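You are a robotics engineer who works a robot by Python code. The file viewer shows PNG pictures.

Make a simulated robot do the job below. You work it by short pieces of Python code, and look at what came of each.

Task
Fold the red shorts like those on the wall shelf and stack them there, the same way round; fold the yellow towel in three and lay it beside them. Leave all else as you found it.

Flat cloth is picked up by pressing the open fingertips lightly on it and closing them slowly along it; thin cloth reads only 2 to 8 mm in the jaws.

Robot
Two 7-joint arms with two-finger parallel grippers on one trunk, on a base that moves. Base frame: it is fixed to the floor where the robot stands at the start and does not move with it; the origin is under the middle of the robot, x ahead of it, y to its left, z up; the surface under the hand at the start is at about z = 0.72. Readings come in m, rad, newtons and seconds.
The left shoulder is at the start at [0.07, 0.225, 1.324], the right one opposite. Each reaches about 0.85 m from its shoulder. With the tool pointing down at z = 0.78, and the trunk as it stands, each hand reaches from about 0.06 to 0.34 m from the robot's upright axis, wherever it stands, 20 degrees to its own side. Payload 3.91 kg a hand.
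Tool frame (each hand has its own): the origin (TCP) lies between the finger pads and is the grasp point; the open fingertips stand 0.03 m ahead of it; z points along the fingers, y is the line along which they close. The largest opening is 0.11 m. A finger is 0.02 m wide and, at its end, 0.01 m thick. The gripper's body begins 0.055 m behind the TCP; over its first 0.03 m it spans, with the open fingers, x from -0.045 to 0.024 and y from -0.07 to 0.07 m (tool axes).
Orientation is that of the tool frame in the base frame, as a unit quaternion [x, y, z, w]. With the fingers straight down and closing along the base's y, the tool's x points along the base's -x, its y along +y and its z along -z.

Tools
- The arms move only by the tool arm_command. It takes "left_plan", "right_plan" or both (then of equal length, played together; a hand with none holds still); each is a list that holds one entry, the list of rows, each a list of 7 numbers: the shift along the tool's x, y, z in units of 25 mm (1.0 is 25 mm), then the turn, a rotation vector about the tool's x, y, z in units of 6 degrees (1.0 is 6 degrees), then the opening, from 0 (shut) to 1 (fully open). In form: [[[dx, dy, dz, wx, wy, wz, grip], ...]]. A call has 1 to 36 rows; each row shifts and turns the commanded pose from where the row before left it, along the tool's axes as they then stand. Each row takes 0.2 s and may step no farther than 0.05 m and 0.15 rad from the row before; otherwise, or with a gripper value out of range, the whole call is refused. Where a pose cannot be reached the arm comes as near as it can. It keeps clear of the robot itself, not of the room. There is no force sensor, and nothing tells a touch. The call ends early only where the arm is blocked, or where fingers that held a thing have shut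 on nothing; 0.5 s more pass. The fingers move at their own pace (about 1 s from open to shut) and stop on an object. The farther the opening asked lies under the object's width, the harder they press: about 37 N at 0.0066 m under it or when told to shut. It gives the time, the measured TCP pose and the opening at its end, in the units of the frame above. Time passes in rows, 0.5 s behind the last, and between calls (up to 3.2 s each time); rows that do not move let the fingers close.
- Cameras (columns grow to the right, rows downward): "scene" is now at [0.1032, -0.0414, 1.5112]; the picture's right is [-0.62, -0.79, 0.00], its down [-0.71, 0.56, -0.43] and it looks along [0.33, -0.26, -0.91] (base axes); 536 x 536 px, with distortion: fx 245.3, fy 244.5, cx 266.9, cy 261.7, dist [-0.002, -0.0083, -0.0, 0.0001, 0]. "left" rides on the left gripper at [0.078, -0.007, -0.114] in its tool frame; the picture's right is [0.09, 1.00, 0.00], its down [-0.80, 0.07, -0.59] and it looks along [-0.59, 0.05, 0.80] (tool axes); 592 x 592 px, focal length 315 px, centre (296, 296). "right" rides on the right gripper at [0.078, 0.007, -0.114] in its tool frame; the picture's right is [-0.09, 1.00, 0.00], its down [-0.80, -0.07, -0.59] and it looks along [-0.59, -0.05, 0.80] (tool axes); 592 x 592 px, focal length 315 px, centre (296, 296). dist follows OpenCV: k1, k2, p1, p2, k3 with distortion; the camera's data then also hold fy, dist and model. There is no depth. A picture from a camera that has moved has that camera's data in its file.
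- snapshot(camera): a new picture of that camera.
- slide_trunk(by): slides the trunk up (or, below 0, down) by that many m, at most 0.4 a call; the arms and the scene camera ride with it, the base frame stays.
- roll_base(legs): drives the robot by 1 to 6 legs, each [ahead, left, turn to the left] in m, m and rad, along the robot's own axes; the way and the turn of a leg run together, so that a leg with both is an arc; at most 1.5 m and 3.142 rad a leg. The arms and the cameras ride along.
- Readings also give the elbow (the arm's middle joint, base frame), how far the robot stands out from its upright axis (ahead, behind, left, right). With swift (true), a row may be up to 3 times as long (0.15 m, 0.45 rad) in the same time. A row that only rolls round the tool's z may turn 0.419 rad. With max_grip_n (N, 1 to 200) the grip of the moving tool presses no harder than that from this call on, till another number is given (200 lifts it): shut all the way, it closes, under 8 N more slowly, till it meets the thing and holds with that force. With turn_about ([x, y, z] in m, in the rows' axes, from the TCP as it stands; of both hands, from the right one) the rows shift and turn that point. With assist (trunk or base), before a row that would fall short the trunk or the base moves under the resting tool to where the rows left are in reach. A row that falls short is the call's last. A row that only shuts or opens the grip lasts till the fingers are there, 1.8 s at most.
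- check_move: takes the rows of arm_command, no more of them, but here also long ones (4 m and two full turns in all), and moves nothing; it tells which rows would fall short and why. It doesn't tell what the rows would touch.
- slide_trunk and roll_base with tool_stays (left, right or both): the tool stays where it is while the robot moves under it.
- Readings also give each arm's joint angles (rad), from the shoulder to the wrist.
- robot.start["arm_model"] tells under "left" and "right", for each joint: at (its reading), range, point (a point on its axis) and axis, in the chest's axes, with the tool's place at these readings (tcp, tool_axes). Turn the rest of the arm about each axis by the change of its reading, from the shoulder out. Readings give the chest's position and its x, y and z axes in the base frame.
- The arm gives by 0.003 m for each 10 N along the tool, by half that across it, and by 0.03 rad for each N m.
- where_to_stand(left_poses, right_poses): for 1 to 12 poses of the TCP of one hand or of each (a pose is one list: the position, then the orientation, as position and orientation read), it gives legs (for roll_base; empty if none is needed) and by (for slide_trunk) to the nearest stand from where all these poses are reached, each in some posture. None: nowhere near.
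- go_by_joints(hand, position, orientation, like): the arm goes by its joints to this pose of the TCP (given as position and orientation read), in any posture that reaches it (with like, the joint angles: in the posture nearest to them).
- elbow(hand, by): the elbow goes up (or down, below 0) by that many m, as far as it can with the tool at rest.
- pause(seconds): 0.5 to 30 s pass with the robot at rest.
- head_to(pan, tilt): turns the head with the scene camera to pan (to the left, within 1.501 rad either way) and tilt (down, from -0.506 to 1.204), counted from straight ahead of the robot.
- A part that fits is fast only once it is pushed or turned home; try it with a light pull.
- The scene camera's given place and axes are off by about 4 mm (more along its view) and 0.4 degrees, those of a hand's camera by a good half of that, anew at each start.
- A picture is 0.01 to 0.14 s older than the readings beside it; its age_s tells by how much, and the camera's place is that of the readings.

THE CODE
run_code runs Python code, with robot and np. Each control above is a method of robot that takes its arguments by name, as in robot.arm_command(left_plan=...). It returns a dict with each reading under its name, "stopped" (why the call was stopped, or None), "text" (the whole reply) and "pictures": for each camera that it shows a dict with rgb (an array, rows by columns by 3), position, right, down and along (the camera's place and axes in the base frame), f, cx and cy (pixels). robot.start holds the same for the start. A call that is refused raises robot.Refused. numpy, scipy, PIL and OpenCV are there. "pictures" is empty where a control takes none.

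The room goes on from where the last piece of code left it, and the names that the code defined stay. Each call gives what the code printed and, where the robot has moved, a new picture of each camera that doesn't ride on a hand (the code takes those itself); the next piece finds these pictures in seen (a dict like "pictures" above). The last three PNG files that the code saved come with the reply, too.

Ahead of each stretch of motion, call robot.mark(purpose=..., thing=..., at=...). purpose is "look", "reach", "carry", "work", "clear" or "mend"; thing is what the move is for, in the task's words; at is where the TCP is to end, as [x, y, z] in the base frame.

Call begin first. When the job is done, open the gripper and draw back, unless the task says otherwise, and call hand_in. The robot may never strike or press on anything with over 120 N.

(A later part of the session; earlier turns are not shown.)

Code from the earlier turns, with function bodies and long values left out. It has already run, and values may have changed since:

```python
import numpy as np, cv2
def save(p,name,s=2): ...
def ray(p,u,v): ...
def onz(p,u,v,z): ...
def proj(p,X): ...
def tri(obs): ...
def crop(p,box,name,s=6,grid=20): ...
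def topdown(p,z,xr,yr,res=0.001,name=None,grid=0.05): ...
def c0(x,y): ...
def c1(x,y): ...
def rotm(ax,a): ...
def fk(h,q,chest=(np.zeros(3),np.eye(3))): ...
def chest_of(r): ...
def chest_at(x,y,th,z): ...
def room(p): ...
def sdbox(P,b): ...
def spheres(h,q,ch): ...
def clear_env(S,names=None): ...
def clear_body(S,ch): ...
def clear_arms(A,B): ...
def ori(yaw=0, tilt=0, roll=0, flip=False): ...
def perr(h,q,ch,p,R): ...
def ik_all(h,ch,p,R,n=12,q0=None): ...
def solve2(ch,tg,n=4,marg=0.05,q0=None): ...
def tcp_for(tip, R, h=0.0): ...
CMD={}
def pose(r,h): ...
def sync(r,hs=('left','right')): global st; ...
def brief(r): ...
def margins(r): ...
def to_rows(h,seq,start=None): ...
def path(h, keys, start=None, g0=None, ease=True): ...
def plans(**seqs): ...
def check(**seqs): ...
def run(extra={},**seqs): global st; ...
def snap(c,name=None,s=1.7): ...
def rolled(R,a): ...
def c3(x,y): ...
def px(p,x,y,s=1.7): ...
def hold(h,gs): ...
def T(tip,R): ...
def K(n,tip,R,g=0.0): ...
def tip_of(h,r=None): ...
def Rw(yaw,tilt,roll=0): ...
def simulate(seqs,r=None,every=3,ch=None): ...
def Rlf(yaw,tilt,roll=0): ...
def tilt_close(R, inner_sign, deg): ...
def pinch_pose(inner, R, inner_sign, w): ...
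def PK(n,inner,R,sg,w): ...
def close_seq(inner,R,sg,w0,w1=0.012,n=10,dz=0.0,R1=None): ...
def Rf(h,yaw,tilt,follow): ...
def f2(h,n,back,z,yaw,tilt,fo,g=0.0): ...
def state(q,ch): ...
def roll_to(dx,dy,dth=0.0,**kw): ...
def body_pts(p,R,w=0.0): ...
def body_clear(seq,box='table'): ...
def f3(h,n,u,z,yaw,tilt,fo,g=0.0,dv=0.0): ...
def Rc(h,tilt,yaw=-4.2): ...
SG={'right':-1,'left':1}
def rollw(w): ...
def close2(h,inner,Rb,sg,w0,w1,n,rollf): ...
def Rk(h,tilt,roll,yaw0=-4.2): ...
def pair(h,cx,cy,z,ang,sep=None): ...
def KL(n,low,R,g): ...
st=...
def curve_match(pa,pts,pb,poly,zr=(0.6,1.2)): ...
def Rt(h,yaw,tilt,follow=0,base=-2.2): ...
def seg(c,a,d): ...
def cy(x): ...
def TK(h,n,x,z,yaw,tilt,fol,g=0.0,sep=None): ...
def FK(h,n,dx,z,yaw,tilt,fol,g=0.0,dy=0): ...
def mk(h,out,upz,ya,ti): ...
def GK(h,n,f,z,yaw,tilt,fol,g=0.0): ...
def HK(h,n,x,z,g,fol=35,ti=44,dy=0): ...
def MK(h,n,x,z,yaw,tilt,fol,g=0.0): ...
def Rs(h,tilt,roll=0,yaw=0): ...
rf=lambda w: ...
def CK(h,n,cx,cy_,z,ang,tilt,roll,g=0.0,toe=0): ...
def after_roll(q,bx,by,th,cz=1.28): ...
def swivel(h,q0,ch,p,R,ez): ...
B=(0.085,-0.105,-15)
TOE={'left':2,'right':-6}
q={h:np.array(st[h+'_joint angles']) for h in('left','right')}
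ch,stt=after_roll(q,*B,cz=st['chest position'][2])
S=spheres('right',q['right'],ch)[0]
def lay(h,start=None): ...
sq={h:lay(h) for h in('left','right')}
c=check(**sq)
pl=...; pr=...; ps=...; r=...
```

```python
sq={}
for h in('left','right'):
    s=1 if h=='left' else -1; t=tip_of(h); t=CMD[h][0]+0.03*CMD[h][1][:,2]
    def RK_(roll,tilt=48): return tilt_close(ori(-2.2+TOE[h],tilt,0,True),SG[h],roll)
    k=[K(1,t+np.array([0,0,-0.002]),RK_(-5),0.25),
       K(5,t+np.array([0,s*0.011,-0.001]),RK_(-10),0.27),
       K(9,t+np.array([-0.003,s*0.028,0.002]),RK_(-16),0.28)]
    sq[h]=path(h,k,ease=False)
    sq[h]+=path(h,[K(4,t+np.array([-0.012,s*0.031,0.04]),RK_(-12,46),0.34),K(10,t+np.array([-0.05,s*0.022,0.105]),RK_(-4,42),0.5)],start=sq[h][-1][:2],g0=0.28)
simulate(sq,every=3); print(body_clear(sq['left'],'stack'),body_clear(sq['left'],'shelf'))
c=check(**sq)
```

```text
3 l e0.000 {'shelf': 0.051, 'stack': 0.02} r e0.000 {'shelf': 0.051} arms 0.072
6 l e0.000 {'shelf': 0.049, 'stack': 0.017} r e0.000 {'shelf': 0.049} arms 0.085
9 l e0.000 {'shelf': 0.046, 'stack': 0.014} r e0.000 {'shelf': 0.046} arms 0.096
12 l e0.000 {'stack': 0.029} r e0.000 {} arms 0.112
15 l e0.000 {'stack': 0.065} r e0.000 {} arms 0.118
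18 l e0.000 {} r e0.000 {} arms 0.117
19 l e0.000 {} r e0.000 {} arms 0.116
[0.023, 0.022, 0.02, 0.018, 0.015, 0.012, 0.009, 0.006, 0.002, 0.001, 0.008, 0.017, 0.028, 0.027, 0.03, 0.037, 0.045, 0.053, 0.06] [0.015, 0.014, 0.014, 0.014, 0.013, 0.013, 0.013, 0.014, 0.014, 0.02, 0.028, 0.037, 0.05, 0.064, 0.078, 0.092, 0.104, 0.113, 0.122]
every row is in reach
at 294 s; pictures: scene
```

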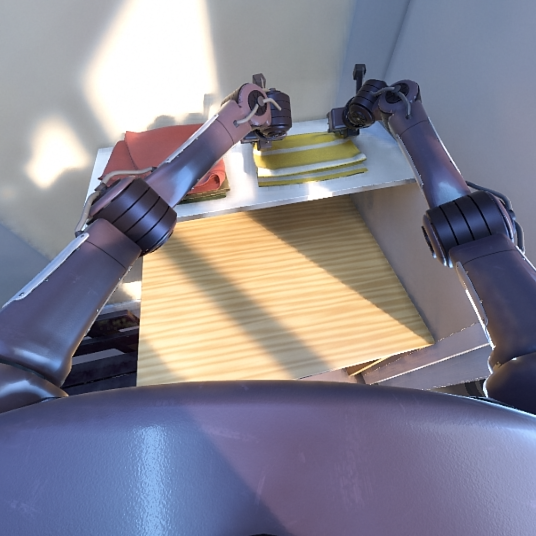

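```python
sq={}
for h in('left','right'):
    s=1 if h=='left' else -1; t=CMD[h][0]+0.03*CMD[h][1][:,2]; out=0.021 if h=='left' else 0.028; rl=-19 if h=='left' else -14
    def RK_(roll,tilt=48): return tilt_close(ori(-2.2+TOE[h],tilt,0,True),SG[h],roll)
    k=[K(1,t+np.array([0,0,-0.002]),RK_(-5),0.25),
       K(5,t+np.array([0,s*0.011,-0.001]),RK_(-11),0.27),
       K(9,t+np.array([-0.003,s*out,0.003]),RK_(rl,46),0.28)]
    sq[h]=path(h,k,ease=False)
    sq[h]+=path(h,[K(4,t+np.array([-0.012,s*out,0.042]),RK_(rl+5,45),0.34),K(10,t+np.array([-0.05,s*0.018,0.105]),RK_(-4,42),0.5)],start=sq[h][-1][:2],g0=0.28)
bc=body_clear(sq['left'],'stack'); print(bc,min(body_clear(sq['left'],'shelf')))
c=check(**sq)
if 'every row is in reach' in c['text'] and min(bc)>0.008:
    robot.mark(purpose='clear',thing='yellow towel',at=[float(v) for v in sq['right'][-1][0]])
    r=run(**sq)
    ps=snap('scene'); pl=snap('left','l.png'); pr=snap('right','r.png')
    crop(ps,(235,115,385,205),'c.png',6)
```

```text
[0.023, 0.022, 0.02, 0.018, 0.015, 0.014, 0.013, 0.013, 0.012, 0.014, 0.018, 0.026, 0.036, 0.037, 0.039, 0.044, 0.051, 0.057, 0.062] 0.013
every row is in reach
t 299.1 stopped None base [0.0879, -0.1081, -0.267] chest z 1.2798 out [0.83, 0.26, 0.28, 0.38]
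  left [ 0.8049 -0.2639  1.1972] z [ 0.67  0.06 -0.74] y [ 0.   -1.   -0.07] w 0.0548 q [ 1.37 -0.09 -0.55  0.82 -1.1  -1.51 -1.4 ] el [0.487, -0.022, 1.237] err [ 2.1  0.7 -1. ]
  right [ 0.7953 -0.55    1.1969] z [ 0.65 -0.15 -0.74] y [-0.14 -0.99  0.07] w 0.0532 q [ 1.38  0.3  -0.4   0.73 -1.05 -0.99 -2.13] el [0.351, -0.495, 1.242] err [ 1.9  0.5 -1.3]
at 299 s; pictures: scene, l.png, r.png, c.png
```

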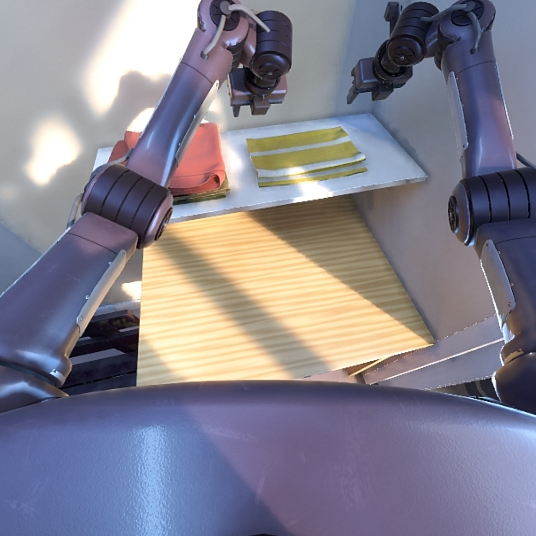

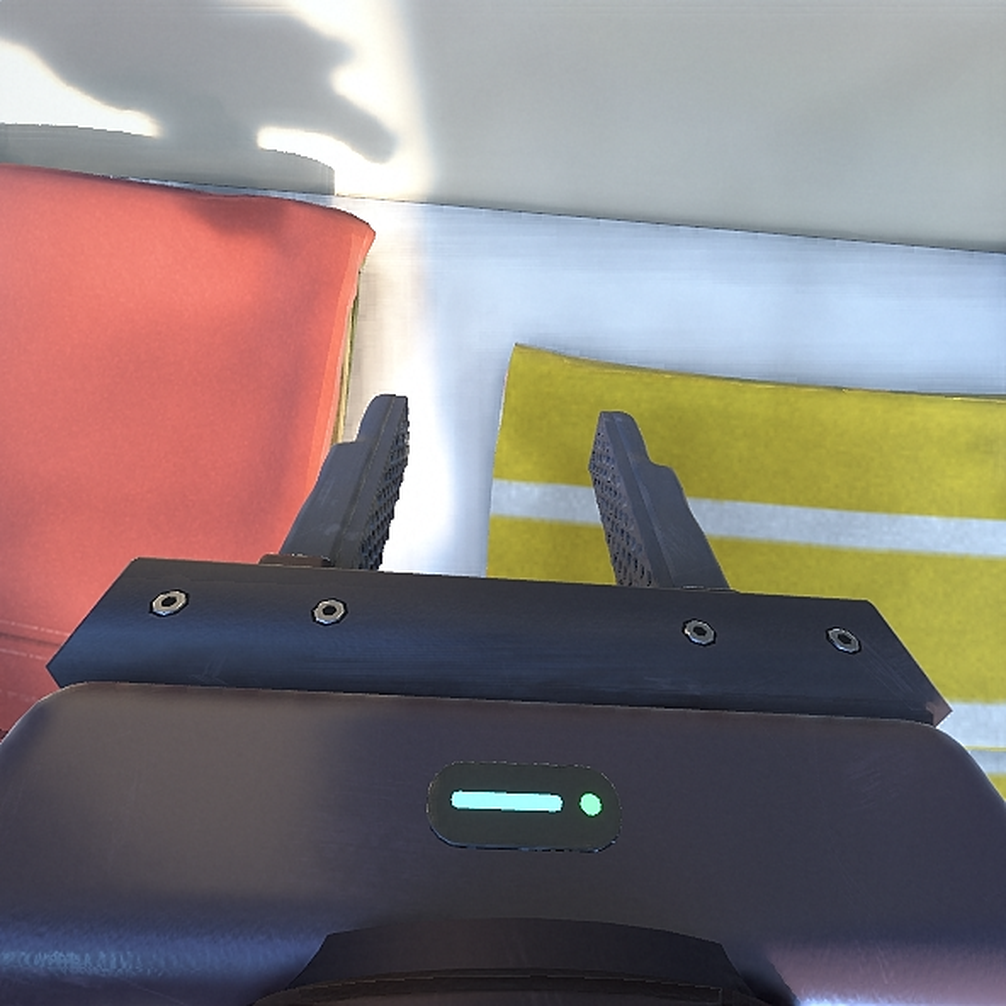

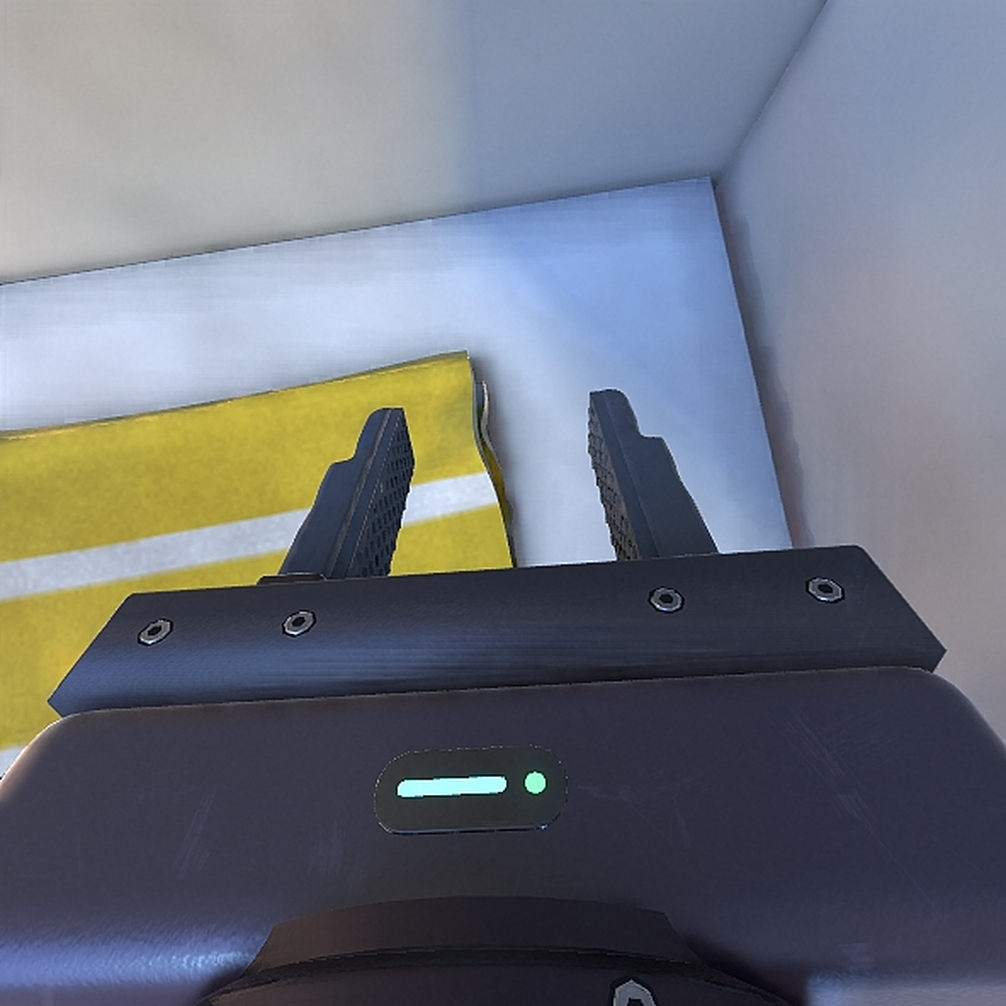

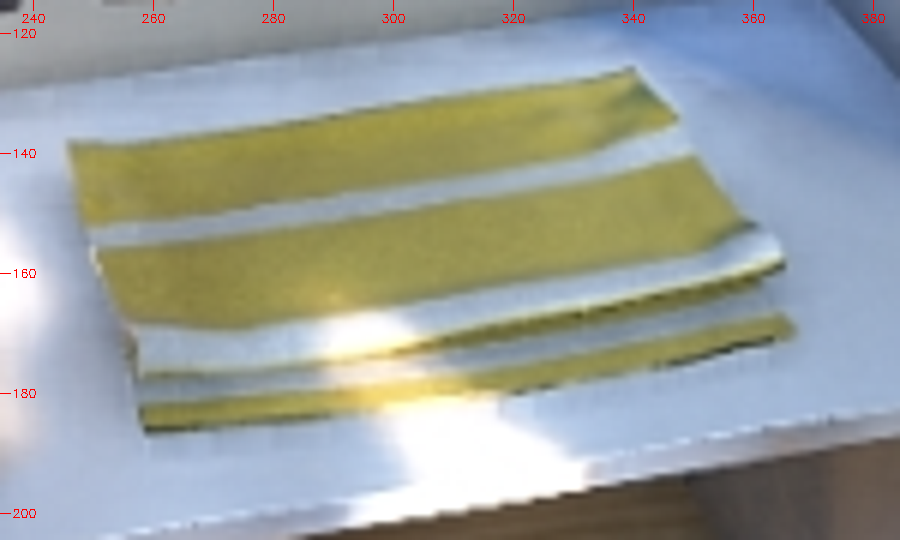

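```python
print('far L',tri([px(pl,516,345),(ps,245.8,138.2)]))
print('far R',tri([px(pr,468,352),(ps,340,125.8)]))
print('S3 L far',tri([px(pl,493,479),(ps,249,152.3)]),'S3 R far',tri([px(pr,487,472),(ps,347.3,134.5)]))
for z in (1.05,1.056,1.062,1.07): print(z,'crease L',onz(ps,257.3,177,z).round(3),'mid',onz(ps,310,170,z).round(3),'R',onz(ps,365,158.5,z).round(3),'C end L',onz(ps,258.7,186,z).round(3),'mid',onz(ps,312,180.5,z).round(3),'R',onz(ps,367,170,z).round(3))
topdown(ps,1.056,(0.60,0.98),(-0.66,-0.12),0.0006,'td.png');
crop(pr,(250,195,320,340),'c2.png',6)
```

```text
far L (array([ 0.8964, -0.2637,  1.0638]), [0.00014066269424399666, 0.00014066269424413576])
far R (array([ 0.8808, -0.5533,  1.0681]), [0.0020417682149857425, 0.0020417682149858414])
S3 L far (array([ 0.8249, -0.2566,  1.065 ]), [0.0001400390970013298, 0.00014003909700147297]) S3 R far (array([ 0.8187, -0.5485,  1.0751]), [0.00017820772100274814, 0.0001782077210028528])
1.05 crease L [ 0.735 -0.258  1.05 ] mid [ 0.726 -0.402  1.05 ] R [ 0.733 -0.57   1.05 ] C end L [ 0.7   -0.253  1.05 ] mid [ 0.684 -0.392  1.05 ] R [ 0.686 -0.551  1.05 ]
1.056 crease L [ 0.728 -0.256  1.056] mid [ 0.719 -0.399  1.056] R [ 0.726 -0.564  1.056] C end L [ 0.693 -0.251  1.056] mid [ 0.678 -0.389  1.056] R [ 0.679 -0.545  1.056]
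1.062 crease L [ 0.721 -0.254  1.062] mid [ 0.712 -0.395  1.062] R [ 0.718 -0.558  1.062] C end L [ 0.687 -0.25   1.062] mid [ 0.671 -0.385  1.062] R [ 0.672 -0.54   1.062]
1.07 crease L [ 0.711 -0.252  1.07 ] mid [ 0.702 -0.39   1.07 ] R [ 0.709 -0.55   1.07 ] C end L [ 0.677 -0.247  1.07 ] mid [ 0.662 -0.38   1.07 ] R [ 0.663 -0.532  1.07 ]
at 299 s; pictures: td.png, c2.png
```

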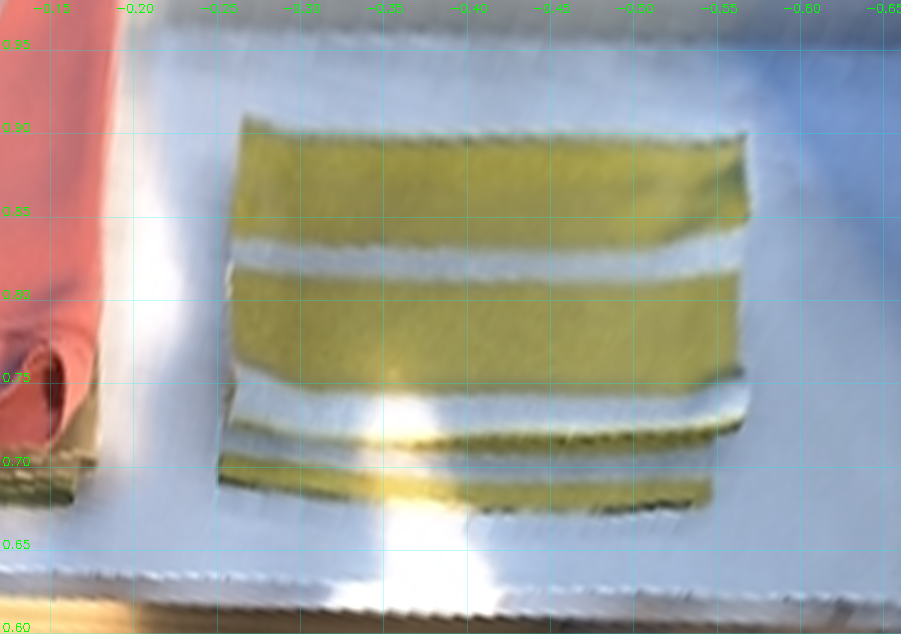

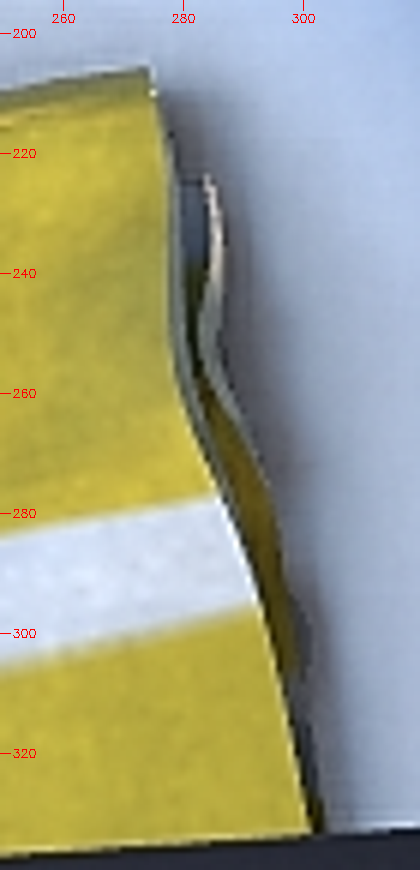

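```python
robot.mark(purpose='clear',thing='yellow towel',at=[0.53,-0.48,1.197])
r=robot.roll_base(legs=[[-0.28,0.0,0.0]]); sync(r); brief(r)
ps=snap('scene','s.png'); pl=snap('left','l.png'); pr=snap('right','r.png')
```

```text
t 301.7 stopped None base [-0.1841, -0.0337, -0.265] chest z 1.2798 out [0.83, 0.26, 0.28, 0.38]
  left [ 0.5332 -0.1877  1.1977] z [ 0.67  0.06 -0.74] y [ 0.   -1.   -0.07] w 0.0548 q [ 1.37 -0.1  -0.55  0.81 -1.1  -1.51 -1.41] el [0.215, 0.052, 1.237] err [0. 0. 0.]
  right [ 0.5247 -0.4733  1.1969] z [ 0.65 -0.14 -0.74] y [-0.14 -0.99  0.07] w 0.0532 q [ 1.37  0.3  -0.4   0.73 -1.05 -0.99 -2.13] el [0.081, -0.42, 1.241] err [0. 0. 0.]
at 302 s; pictures: scene, s.png, l.png, r.png
```

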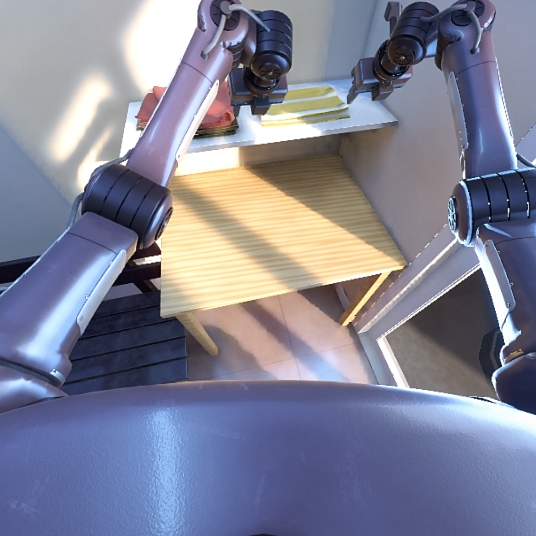

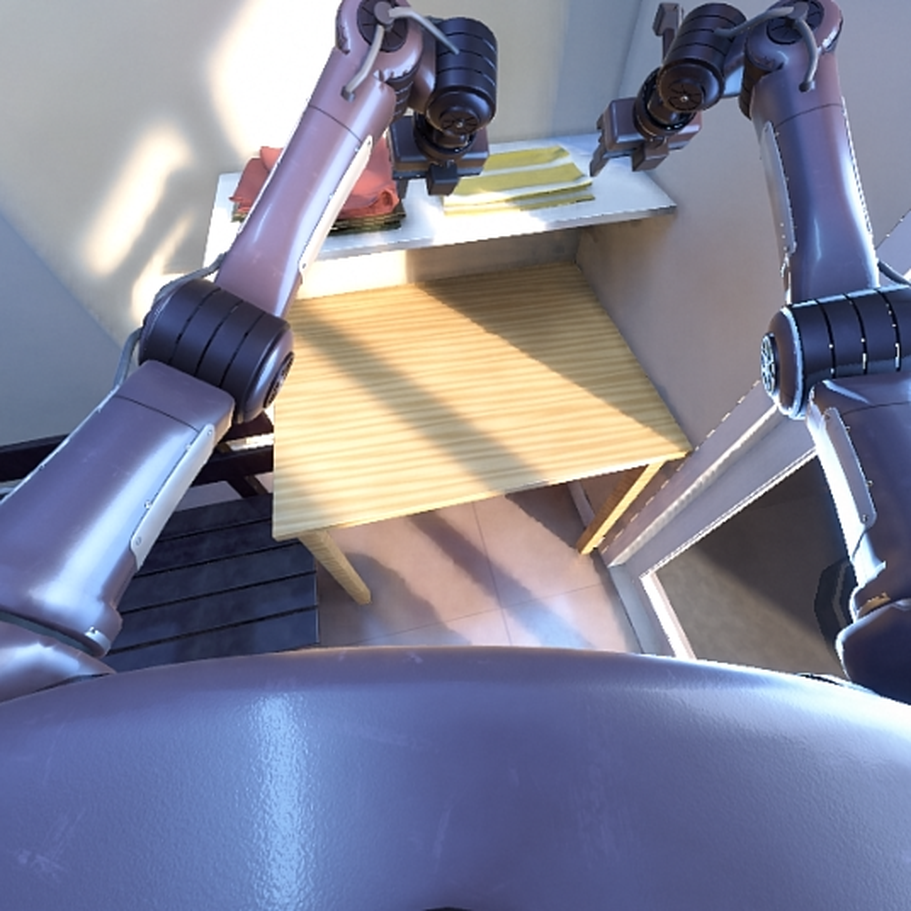

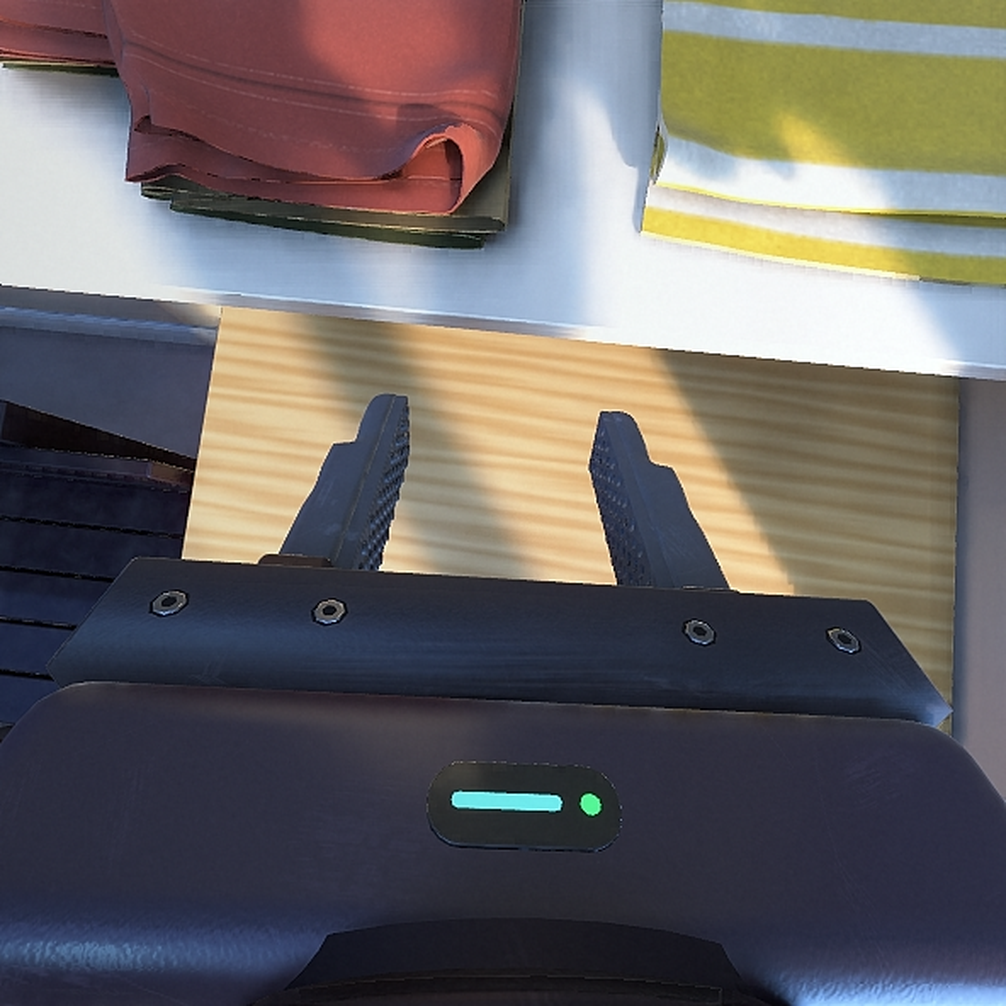

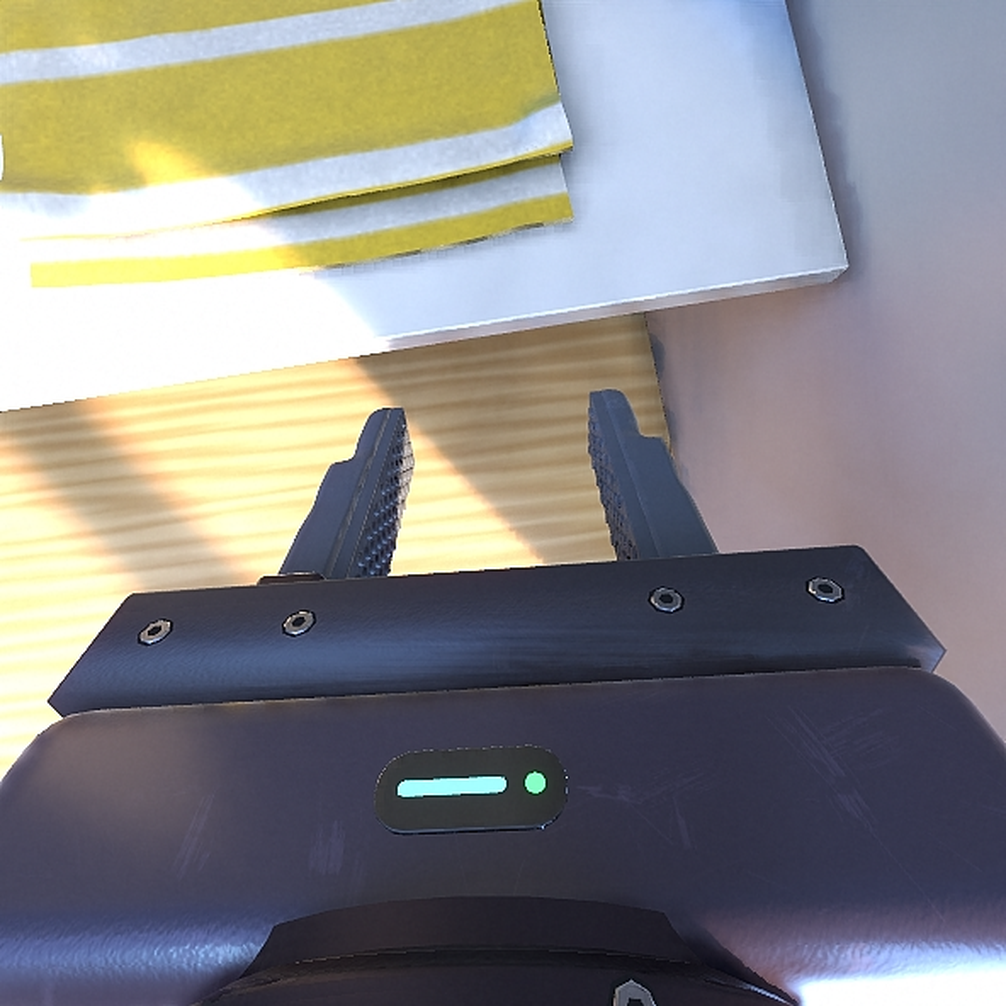

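```python
print('bottom end R',onz(*px(pr,573,219),1.052).round(3),'L',onz(*px(pl,642,232),1.052).round(3))
for z in (1.062,1.07): print(z,'fold R',onz(*px(pr,572,151),z).round(3),'mid',onz(*px(pr,250,212),z).round(3),'L',onz(*px(pl,654,183),z).round(3))
print('bottom end mid',onz(*px(pr,255,275),1.052).round(3),'stack right',onz(*px(pl,505,232),1.07).round(3))
```

```text
bottom end R [ 0.681 -0.547  1.052] L [ 0.699 -0.253  1.052]
1.062 fold R [ 0.714 -0.552  1.062] mid [ 0.712 -0.376  1.062] L [ 0.721 -0.256  1.062]
1.07 fold R [ 0.708 -0.55   1.07 ] mid [ 0.706 -0.379  1.07 ] L [ 0.715 -0.254  1.07 ]
bottom end mid [ 0.683 -0.369  1.052] stack right [ 0.683 -0.178  1.07 ]
at 302 s; pictures: none, as the robot has not moved
```

Request:
hand_in()

```text
Handed in.
```

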